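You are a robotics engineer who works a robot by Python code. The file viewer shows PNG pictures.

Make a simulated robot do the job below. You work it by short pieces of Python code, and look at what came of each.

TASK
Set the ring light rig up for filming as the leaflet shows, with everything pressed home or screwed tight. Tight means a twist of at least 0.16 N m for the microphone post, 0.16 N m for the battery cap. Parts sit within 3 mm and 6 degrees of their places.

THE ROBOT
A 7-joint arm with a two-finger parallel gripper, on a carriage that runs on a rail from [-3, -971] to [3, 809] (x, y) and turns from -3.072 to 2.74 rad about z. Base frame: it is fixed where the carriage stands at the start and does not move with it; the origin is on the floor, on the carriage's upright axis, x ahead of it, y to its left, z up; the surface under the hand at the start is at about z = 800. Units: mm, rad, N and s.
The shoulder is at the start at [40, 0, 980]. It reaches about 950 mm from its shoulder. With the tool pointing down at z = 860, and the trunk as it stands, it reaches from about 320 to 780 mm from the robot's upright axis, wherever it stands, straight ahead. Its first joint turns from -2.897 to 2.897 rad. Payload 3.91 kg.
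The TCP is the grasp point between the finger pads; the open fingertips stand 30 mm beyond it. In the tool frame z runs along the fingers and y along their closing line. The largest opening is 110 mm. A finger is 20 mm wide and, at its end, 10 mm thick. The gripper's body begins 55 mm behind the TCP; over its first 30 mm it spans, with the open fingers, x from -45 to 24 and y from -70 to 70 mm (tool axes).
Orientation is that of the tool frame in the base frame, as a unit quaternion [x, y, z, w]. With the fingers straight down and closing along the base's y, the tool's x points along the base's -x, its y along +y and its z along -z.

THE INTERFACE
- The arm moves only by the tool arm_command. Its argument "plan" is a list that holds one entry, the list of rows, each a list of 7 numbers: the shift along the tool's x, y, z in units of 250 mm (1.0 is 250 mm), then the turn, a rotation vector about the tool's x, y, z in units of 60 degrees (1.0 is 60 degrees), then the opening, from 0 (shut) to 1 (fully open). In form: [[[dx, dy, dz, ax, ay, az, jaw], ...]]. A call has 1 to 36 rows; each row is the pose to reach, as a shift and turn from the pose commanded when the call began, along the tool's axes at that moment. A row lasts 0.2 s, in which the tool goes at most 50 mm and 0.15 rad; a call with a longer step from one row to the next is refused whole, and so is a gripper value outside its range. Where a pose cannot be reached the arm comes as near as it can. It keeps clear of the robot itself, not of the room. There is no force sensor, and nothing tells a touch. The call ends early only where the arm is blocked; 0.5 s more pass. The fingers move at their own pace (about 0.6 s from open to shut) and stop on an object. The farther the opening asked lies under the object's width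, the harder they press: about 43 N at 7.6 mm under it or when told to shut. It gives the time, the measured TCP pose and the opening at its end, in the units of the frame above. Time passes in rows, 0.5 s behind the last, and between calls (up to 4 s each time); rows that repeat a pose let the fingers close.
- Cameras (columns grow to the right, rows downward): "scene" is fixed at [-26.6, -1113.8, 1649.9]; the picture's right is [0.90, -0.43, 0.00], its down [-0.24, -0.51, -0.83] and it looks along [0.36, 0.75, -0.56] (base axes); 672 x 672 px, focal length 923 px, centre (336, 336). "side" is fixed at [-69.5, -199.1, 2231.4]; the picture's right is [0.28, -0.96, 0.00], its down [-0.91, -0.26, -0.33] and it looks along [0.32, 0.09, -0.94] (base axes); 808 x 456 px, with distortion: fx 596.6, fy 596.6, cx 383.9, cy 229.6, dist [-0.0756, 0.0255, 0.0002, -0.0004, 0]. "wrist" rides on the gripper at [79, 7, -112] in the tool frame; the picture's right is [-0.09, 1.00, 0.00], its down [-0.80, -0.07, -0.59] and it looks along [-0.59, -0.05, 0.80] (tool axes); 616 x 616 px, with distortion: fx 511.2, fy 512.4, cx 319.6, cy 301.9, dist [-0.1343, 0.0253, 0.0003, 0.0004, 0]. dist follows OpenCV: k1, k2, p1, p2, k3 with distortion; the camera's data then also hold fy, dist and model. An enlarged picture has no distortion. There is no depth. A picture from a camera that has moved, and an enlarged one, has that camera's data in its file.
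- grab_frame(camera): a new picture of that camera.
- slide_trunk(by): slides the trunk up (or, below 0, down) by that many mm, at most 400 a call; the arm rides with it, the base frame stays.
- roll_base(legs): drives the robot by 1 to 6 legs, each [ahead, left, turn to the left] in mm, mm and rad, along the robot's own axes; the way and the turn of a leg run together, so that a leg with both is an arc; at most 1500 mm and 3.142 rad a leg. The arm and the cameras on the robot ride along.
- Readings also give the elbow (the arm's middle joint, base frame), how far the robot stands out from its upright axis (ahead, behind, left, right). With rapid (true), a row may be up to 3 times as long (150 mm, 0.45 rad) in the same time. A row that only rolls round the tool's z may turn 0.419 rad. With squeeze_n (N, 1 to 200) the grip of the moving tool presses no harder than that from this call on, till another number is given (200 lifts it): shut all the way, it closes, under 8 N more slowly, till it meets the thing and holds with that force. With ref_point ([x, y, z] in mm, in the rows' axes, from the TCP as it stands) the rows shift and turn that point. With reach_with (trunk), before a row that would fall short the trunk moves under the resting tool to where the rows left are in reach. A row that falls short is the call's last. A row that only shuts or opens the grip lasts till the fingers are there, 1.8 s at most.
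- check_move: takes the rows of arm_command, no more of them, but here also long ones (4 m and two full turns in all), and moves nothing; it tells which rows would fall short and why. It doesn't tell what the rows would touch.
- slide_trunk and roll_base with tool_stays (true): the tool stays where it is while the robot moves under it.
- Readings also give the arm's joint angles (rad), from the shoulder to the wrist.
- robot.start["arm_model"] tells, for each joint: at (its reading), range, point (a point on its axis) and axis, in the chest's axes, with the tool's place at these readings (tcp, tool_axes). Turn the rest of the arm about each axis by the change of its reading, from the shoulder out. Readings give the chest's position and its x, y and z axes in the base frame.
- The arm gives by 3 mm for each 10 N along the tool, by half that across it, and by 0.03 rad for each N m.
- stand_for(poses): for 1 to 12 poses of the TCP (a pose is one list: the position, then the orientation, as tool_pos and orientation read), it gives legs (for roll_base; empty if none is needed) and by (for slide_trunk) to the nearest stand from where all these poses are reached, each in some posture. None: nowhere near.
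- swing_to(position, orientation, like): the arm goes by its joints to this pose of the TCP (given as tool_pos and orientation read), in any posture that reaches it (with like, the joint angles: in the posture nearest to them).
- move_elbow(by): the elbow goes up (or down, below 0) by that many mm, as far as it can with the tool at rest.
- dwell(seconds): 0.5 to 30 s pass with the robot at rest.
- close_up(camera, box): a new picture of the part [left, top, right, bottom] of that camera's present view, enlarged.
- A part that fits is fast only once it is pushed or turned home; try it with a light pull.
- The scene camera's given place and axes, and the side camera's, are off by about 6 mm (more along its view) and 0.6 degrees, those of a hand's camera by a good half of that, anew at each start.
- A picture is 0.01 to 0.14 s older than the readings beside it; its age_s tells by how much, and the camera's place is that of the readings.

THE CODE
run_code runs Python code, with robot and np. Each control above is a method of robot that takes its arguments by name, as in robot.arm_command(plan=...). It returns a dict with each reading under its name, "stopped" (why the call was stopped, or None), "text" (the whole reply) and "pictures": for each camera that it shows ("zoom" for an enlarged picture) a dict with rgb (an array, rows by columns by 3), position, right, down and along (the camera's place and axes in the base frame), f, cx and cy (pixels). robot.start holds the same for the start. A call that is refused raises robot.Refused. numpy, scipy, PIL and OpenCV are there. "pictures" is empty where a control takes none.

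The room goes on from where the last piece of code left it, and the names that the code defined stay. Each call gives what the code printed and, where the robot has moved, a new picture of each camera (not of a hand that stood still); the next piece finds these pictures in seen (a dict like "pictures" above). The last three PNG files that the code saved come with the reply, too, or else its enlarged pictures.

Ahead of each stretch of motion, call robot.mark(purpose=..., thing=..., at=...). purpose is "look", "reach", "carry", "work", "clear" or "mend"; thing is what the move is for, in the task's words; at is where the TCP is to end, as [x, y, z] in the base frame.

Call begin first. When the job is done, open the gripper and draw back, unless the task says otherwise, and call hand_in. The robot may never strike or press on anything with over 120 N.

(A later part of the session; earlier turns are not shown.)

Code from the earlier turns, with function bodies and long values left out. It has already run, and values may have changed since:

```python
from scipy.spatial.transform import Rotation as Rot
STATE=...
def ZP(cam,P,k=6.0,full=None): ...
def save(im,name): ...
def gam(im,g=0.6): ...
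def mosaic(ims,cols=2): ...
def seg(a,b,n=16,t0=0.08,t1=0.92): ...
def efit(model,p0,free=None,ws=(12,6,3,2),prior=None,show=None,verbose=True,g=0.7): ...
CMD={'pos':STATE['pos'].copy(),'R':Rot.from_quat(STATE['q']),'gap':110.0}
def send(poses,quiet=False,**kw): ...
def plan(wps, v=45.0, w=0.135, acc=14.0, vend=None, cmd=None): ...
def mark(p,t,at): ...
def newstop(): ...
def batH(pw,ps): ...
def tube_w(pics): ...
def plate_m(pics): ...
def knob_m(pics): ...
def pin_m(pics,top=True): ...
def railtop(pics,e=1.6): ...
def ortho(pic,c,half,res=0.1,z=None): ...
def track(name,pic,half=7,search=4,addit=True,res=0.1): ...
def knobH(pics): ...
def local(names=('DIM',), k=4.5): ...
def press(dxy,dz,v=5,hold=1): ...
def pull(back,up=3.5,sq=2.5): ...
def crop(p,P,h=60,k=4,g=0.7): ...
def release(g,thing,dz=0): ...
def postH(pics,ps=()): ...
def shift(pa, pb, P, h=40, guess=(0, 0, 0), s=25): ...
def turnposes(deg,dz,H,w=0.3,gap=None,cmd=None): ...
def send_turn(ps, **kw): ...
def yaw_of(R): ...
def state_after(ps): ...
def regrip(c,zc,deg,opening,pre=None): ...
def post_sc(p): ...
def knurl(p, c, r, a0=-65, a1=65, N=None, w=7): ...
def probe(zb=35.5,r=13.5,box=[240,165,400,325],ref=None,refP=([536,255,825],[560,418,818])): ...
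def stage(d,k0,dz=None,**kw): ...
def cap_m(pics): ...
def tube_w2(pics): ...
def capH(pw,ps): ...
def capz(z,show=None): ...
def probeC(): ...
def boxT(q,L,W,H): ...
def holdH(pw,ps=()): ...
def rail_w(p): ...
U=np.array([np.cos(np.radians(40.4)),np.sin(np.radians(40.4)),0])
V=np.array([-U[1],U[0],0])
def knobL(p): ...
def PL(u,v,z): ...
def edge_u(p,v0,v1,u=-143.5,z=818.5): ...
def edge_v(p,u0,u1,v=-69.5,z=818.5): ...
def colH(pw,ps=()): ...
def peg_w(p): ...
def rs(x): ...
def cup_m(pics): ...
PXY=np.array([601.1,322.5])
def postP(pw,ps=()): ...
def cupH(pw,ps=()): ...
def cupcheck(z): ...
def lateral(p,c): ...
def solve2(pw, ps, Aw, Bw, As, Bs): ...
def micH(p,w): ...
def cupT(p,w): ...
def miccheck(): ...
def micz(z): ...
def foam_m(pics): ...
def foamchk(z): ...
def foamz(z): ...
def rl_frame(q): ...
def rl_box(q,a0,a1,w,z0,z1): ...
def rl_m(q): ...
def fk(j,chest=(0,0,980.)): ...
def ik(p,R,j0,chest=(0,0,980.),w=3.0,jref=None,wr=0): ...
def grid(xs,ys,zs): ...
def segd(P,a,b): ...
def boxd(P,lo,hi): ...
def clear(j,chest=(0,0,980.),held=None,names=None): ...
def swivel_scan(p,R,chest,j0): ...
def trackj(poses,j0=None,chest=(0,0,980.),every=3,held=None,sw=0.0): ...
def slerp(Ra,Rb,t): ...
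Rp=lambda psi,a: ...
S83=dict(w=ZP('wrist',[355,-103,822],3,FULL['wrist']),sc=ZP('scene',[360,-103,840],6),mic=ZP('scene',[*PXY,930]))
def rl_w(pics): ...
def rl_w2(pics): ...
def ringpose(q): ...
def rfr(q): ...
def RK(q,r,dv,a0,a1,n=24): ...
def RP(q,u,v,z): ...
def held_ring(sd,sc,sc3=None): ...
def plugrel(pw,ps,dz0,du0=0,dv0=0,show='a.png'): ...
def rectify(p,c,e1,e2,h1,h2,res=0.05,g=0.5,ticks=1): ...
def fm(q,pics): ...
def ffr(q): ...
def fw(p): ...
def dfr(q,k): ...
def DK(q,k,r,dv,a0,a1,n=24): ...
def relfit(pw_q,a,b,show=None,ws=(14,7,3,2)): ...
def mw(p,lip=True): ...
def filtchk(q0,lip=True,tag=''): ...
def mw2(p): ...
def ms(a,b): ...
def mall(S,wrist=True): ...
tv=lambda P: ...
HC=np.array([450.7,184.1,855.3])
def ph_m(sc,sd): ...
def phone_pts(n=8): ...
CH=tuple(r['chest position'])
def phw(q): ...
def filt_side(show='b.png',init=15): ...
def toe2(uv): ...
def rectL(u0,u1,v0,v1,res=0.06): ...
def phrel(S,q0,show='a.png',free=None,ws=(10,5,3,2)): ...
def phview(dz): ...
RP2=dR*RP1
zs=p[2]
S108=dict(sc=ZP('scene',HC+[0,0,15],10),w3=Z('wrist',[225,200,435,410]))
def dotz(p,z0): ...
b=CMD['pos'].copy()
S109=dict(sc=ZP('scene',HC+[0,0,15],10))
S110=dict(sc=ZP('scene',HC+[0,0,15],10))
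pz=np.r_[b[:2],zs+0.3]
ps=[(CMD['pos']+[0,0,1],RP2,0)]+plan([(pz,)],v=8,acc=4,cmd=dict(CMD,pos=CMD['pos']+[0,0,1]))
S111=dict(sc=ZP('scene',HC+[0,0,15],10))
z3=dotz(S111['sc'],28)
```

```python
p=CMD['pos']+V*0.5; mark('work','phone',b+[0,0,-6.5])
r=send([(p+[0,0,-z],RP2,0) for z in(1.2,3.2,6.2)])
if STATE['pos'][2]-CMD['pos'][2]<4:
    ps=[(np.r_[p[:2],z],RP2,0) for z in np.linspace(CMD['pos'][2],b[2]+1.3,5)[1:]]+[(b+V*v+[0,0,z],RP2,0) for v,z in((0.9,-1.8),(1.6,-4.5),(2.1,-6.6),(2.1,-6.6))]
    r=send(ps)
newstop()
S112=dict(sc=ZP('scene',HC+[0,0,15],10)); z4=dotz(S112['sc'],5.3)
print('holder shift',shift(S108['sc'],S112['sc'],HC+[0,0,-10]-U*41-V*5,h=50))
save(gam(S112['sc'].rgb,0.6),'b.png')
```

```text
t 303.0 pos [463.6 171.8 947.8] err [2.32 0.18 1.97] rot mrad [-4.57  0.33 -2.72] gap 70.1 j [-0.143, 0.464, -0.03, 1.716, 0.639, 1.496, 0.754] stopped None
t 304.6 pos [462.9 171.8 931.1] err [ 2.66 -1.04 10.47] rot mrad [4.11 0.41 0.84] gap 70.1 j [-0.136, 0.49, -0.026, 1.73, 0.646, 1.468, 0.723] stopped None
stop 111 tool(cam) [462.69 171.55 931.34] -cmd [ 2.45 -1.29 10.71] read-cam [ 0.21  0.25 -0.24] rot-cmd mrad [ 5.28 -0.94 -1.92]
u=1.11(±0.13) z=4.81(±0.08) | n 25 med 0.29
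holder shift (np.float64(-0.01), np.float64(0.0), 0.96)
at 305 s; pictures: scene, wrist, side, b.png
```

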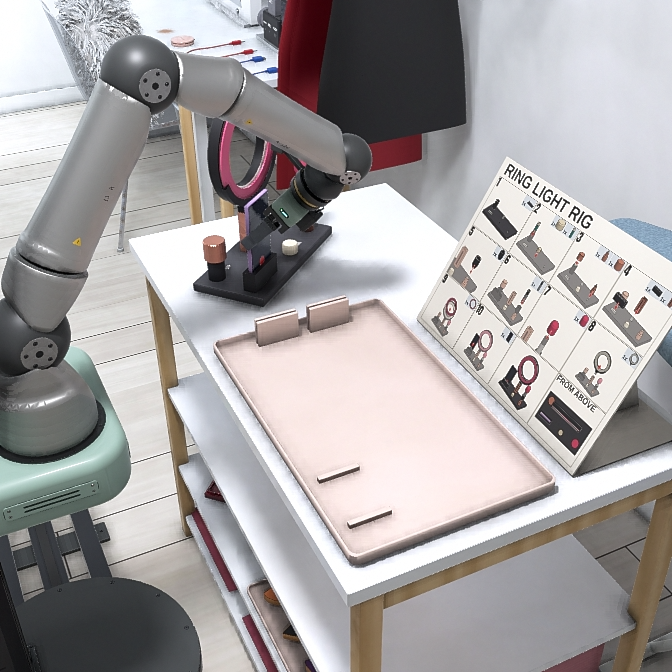

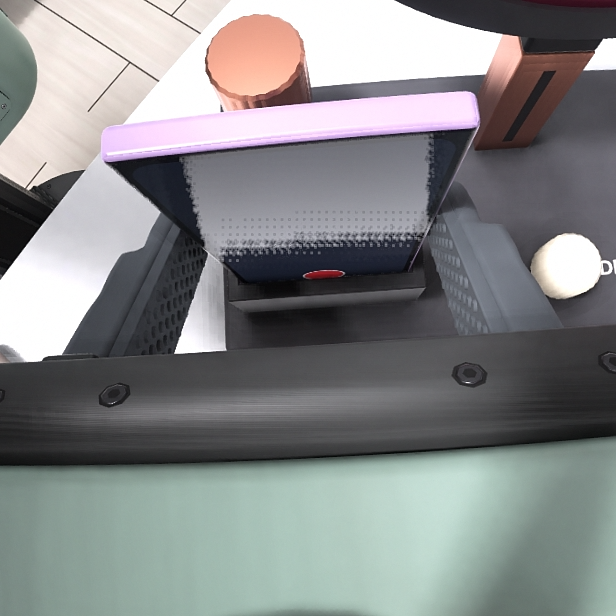

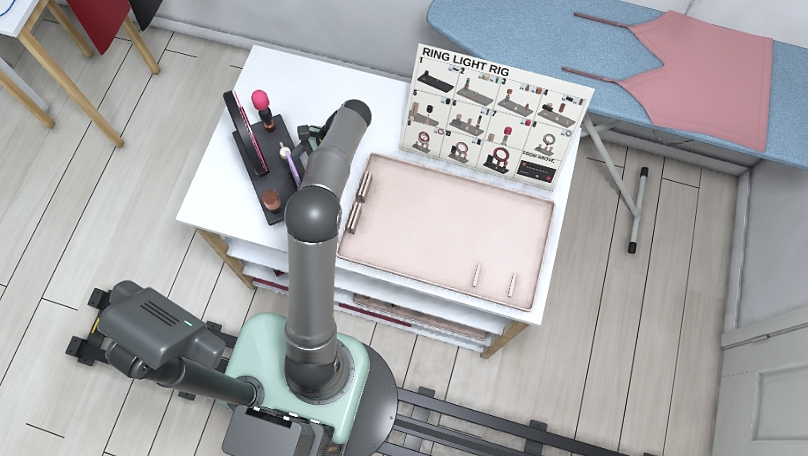

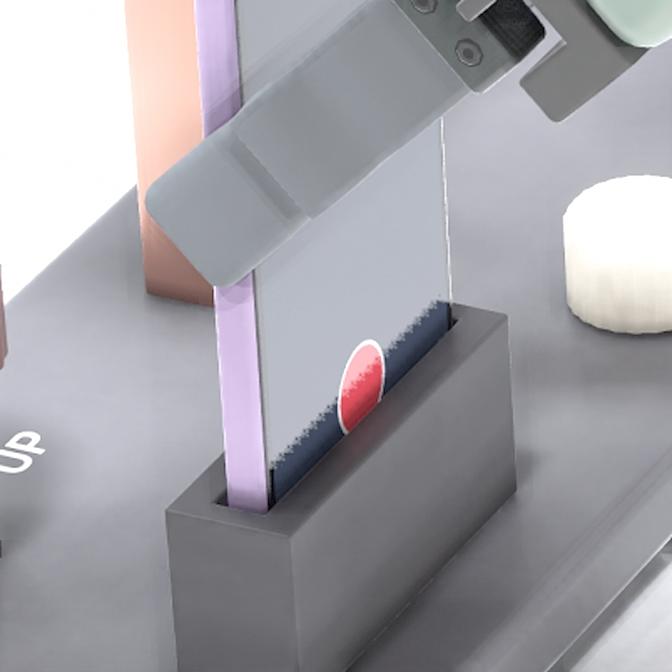

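```python
e=b-V*175+[0,0,75]; mark('clear','phone',e)
send([(b+V*1.0+[0,0,-2],RP2,0),(b+[0,0,1.3],RP2,0)],quiet=True)
send([(b+[0,0,1.3],RP2,92)],quiet=True)
P7=plan([(b-V*50+[0,0,42],RP2,96,25),(e,RP2,110)],acc=12)
o=trackj(P7,None,CH,3)
r=send(P7); newstop()
S113=dict(sc=ZP('scene',HC+[0,0,15],10),sc2=ZP('scene',PL(0,0,950),3),sd=ZP('side',PL(0,10,930),2.6),sd2=ZP('side',HC+[0,0,70],7))
save(mosaic([S113['sc2'],S113['sd']],2),'a.png'); save(mosaic([gam(S113['sc'].rgb,0.6),gam(S113['sd2'].rgb,0.6)]),'b.png')
```

```text
0 [465. 167. 933.] [-0.12  0.49 -0.02  1.72  0.64  1.48  0.73] dj 0.01 err 0.0 elb [ 250.   25. 1261.] ring ('fing', 48)
3 [511. 113. 976.] [-0.02  0.54 -0.02  1.5   0.58  1.67  0.75] dj 0.11 err 0.0 elb [ 268.    3. 1250.] rack ('fing', 112)
6 [564.  51. 998.] [ 0.09  0.68 -0.01  1.2   0.54  1.85  0.76] dj 0.08 err 0.0 elb [ 306.  -25. 1216.] board ('hand', 96)
8 [ 575.   38. 1002.] [ 0.11  0.72 -0.    1.12  0.53  1.89  0.77] dj 0.02 err 0.0 elb [ 315.  -32. 1206.] board ('hand', 83)
t 308.0 pos [ 576.4   37.7 1005.2] err [ 1.37 -0.27  2.97] rot mrad [-2.97 -2.44 -2.07] gap 109.1 j [0.068, 0.712, -0.084, 1.126, 0.571, 1.908, 0.738] stopped None
stop 112 tool(cam) [ 576.16   36.97 1004.19] -cmd [ 1.13 -0.99  1.96] read-cam [0.24 0.73 1.01] rot-cmd mrad [-2.46 -3.02 -0.47]
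at 308 s; pictures: scene, wrist, side, a.png, b.png
```

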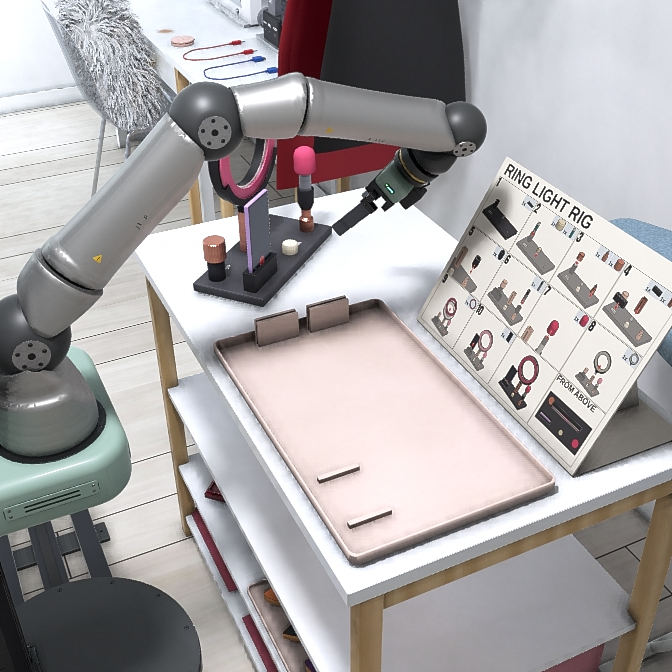

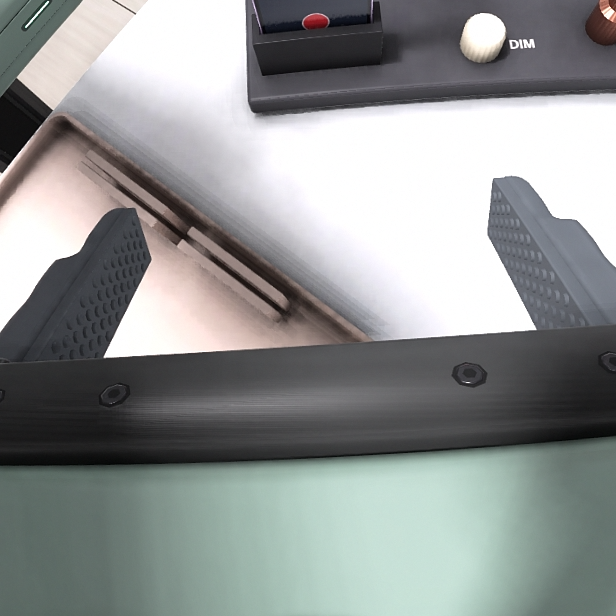

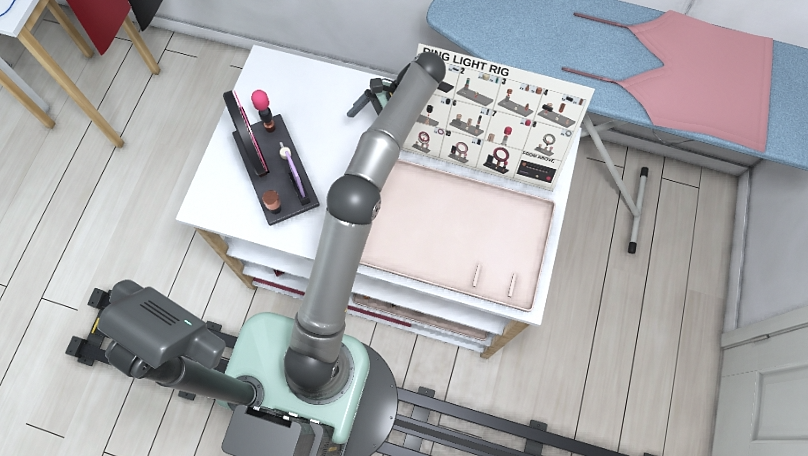

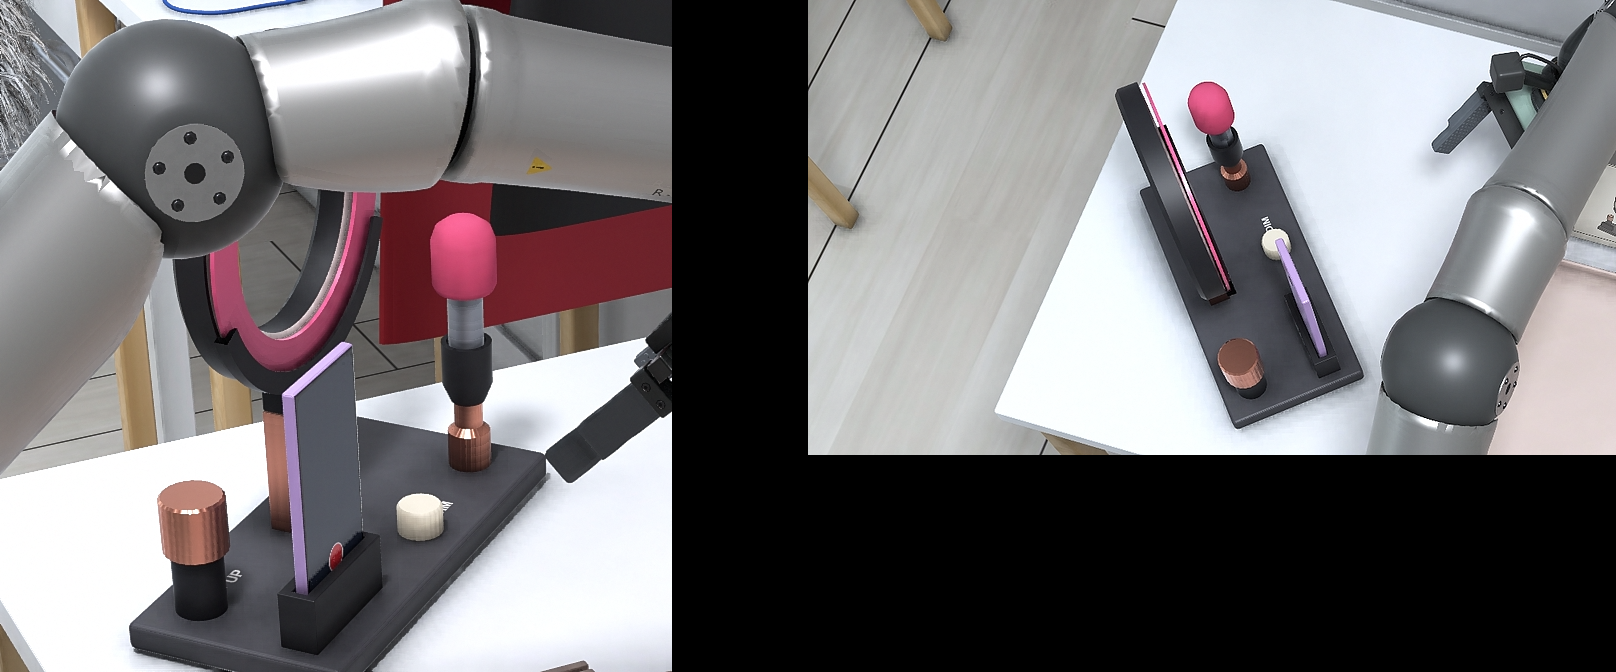

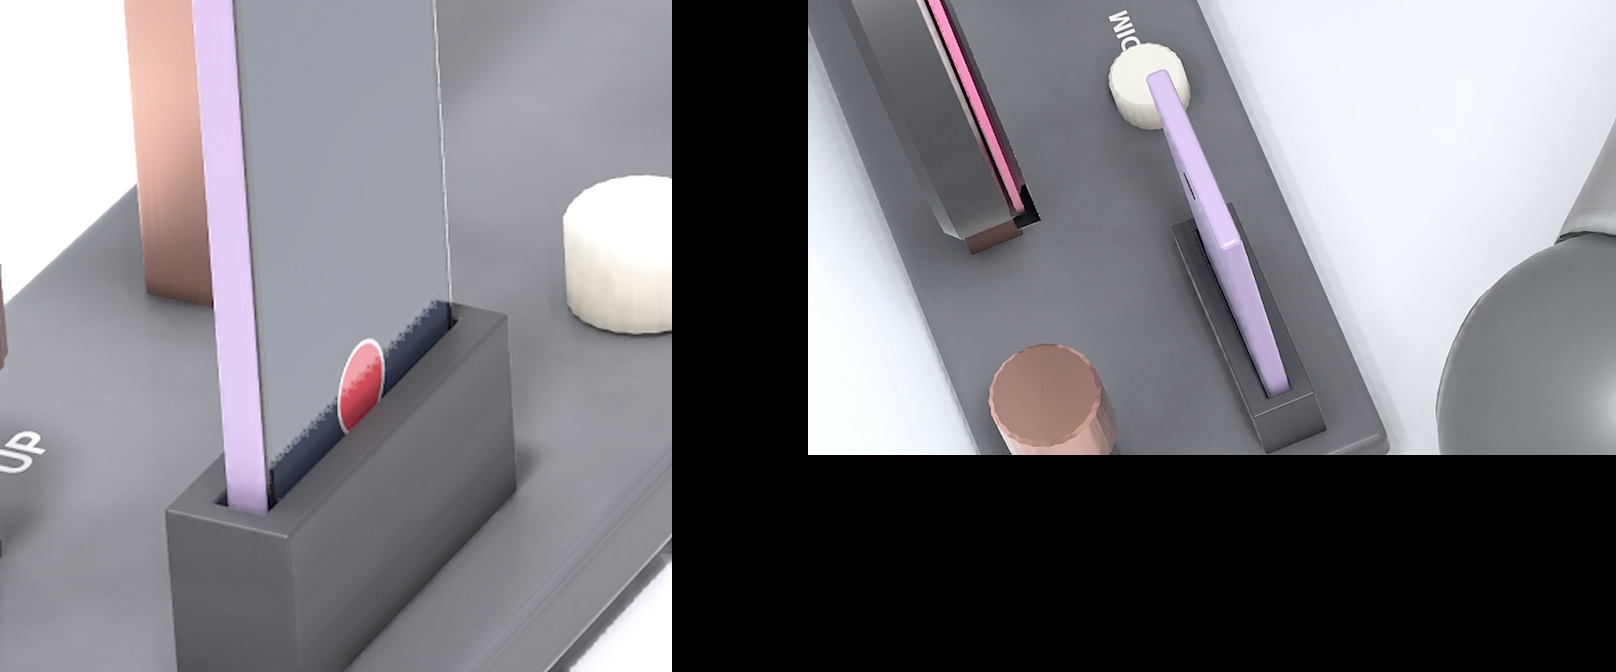

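```python
sd=S113['sd2']
def pm(q):
    R=Rot.from_rotvec(U*q['tu']*1e-3+V*q['tv']*1e-3); Q=lambda u,v,z:HC+U*q['u']+V*q['v']+[0,0,-21.8]+R.apply(U*u+V*v+[0,0,z]); sc=S113['sc']; sc2=S113['sc2']
    return [(sd,seg(Q(-35,4,30),Q(-35,4,120),20)),(sd,seg(Q(-35,-4,30),Q(-35,-4,140),20)),(sd,seg(Q(-30,-4,143),Q(30,-4,143),20)),(sc,seg(Q(-35,3.8,26),Q(-35,3.8,110),20)),(sc,seg(Q(35,-3.8,26),Q(35,-3.8,80),20))]
q=efit(pm,dict(u=0,v=0,tu=0,tv=0),ws=(8,4,2),show='a.png'); dotz(S113['sc'],5)
sdF,qf=filt_side('b.png')
foamz(938)
now=dict(sd_plate=ZP('side',[496,273,860],2.6))
for n,P in(('cap',[386.3,229.2,893]),('foam',[*PXY,970]),('plate corner',PL(-140,-66,820)),('plate corner 2',PL(140,-66,820))): print(n,shift(S83['sd_plate'],now['sd_plate'],P,h=20,s=10))
print('foam vs just after fitting',shift(S83['mic'],ZP('scene',[*PXY,930]),[*PXY,945],h=70))
```

```text
u=-0.92(±0.42) v=-0.61(±0.17) tu=-0.65(±1.50) tv=19.54(±4.92) | n 96 med 0.59
u=0.99(±0.14) z=5.03(±0.08) | n 25 med 0.24
fv=-14.96(±0.21) ftu=15.06(±2.58) rv=0.24(±0.11) rtu=-0.03(±1.23) | n 162 med 0.4
filter rel: v -15.203436522926284 tilt 15.091901136921955
s=0.07(±0.09) z=938.49(±0.09) | n 38 med 0.21
cap (np.float64(-0.03), np.float64(0.19), 0.91)
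foam (np.float64(0.1), np.float64(0.02), 0.99)
plate corner (np.float64(-0.07), np.float64(-0.15), 0.97)
plate corner 2 (np.float64(0.03), np.float64(-0.01), 1.0)
foam vs just after fitting (np.float64(0.04), np.float64(0.04), 0.99)
at 308 s; pictures: a.png, b.png, c.png
```

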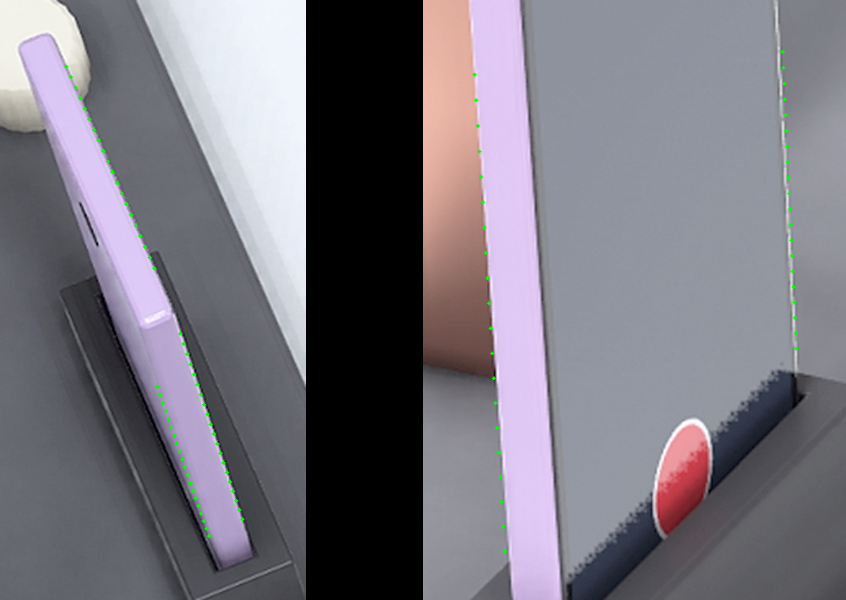

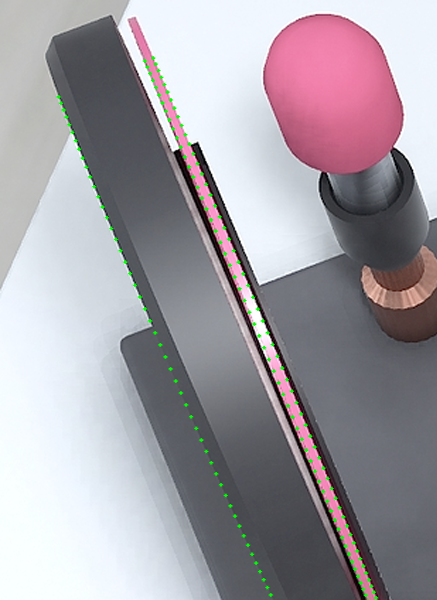

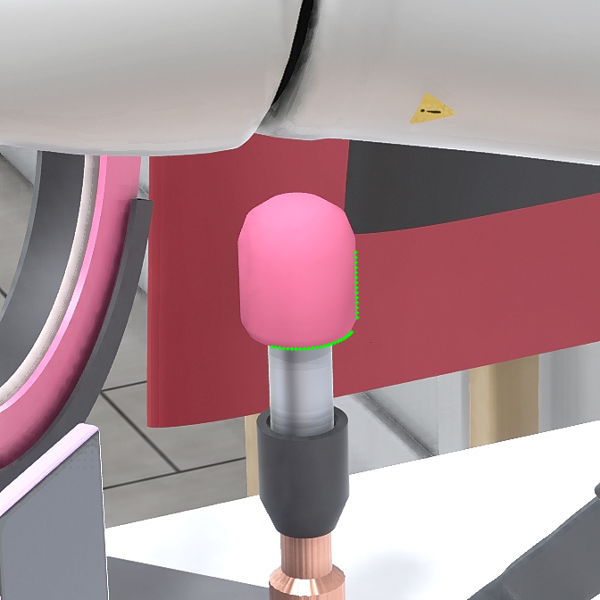

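Request:
hand_in()

```text
Handed in.
```

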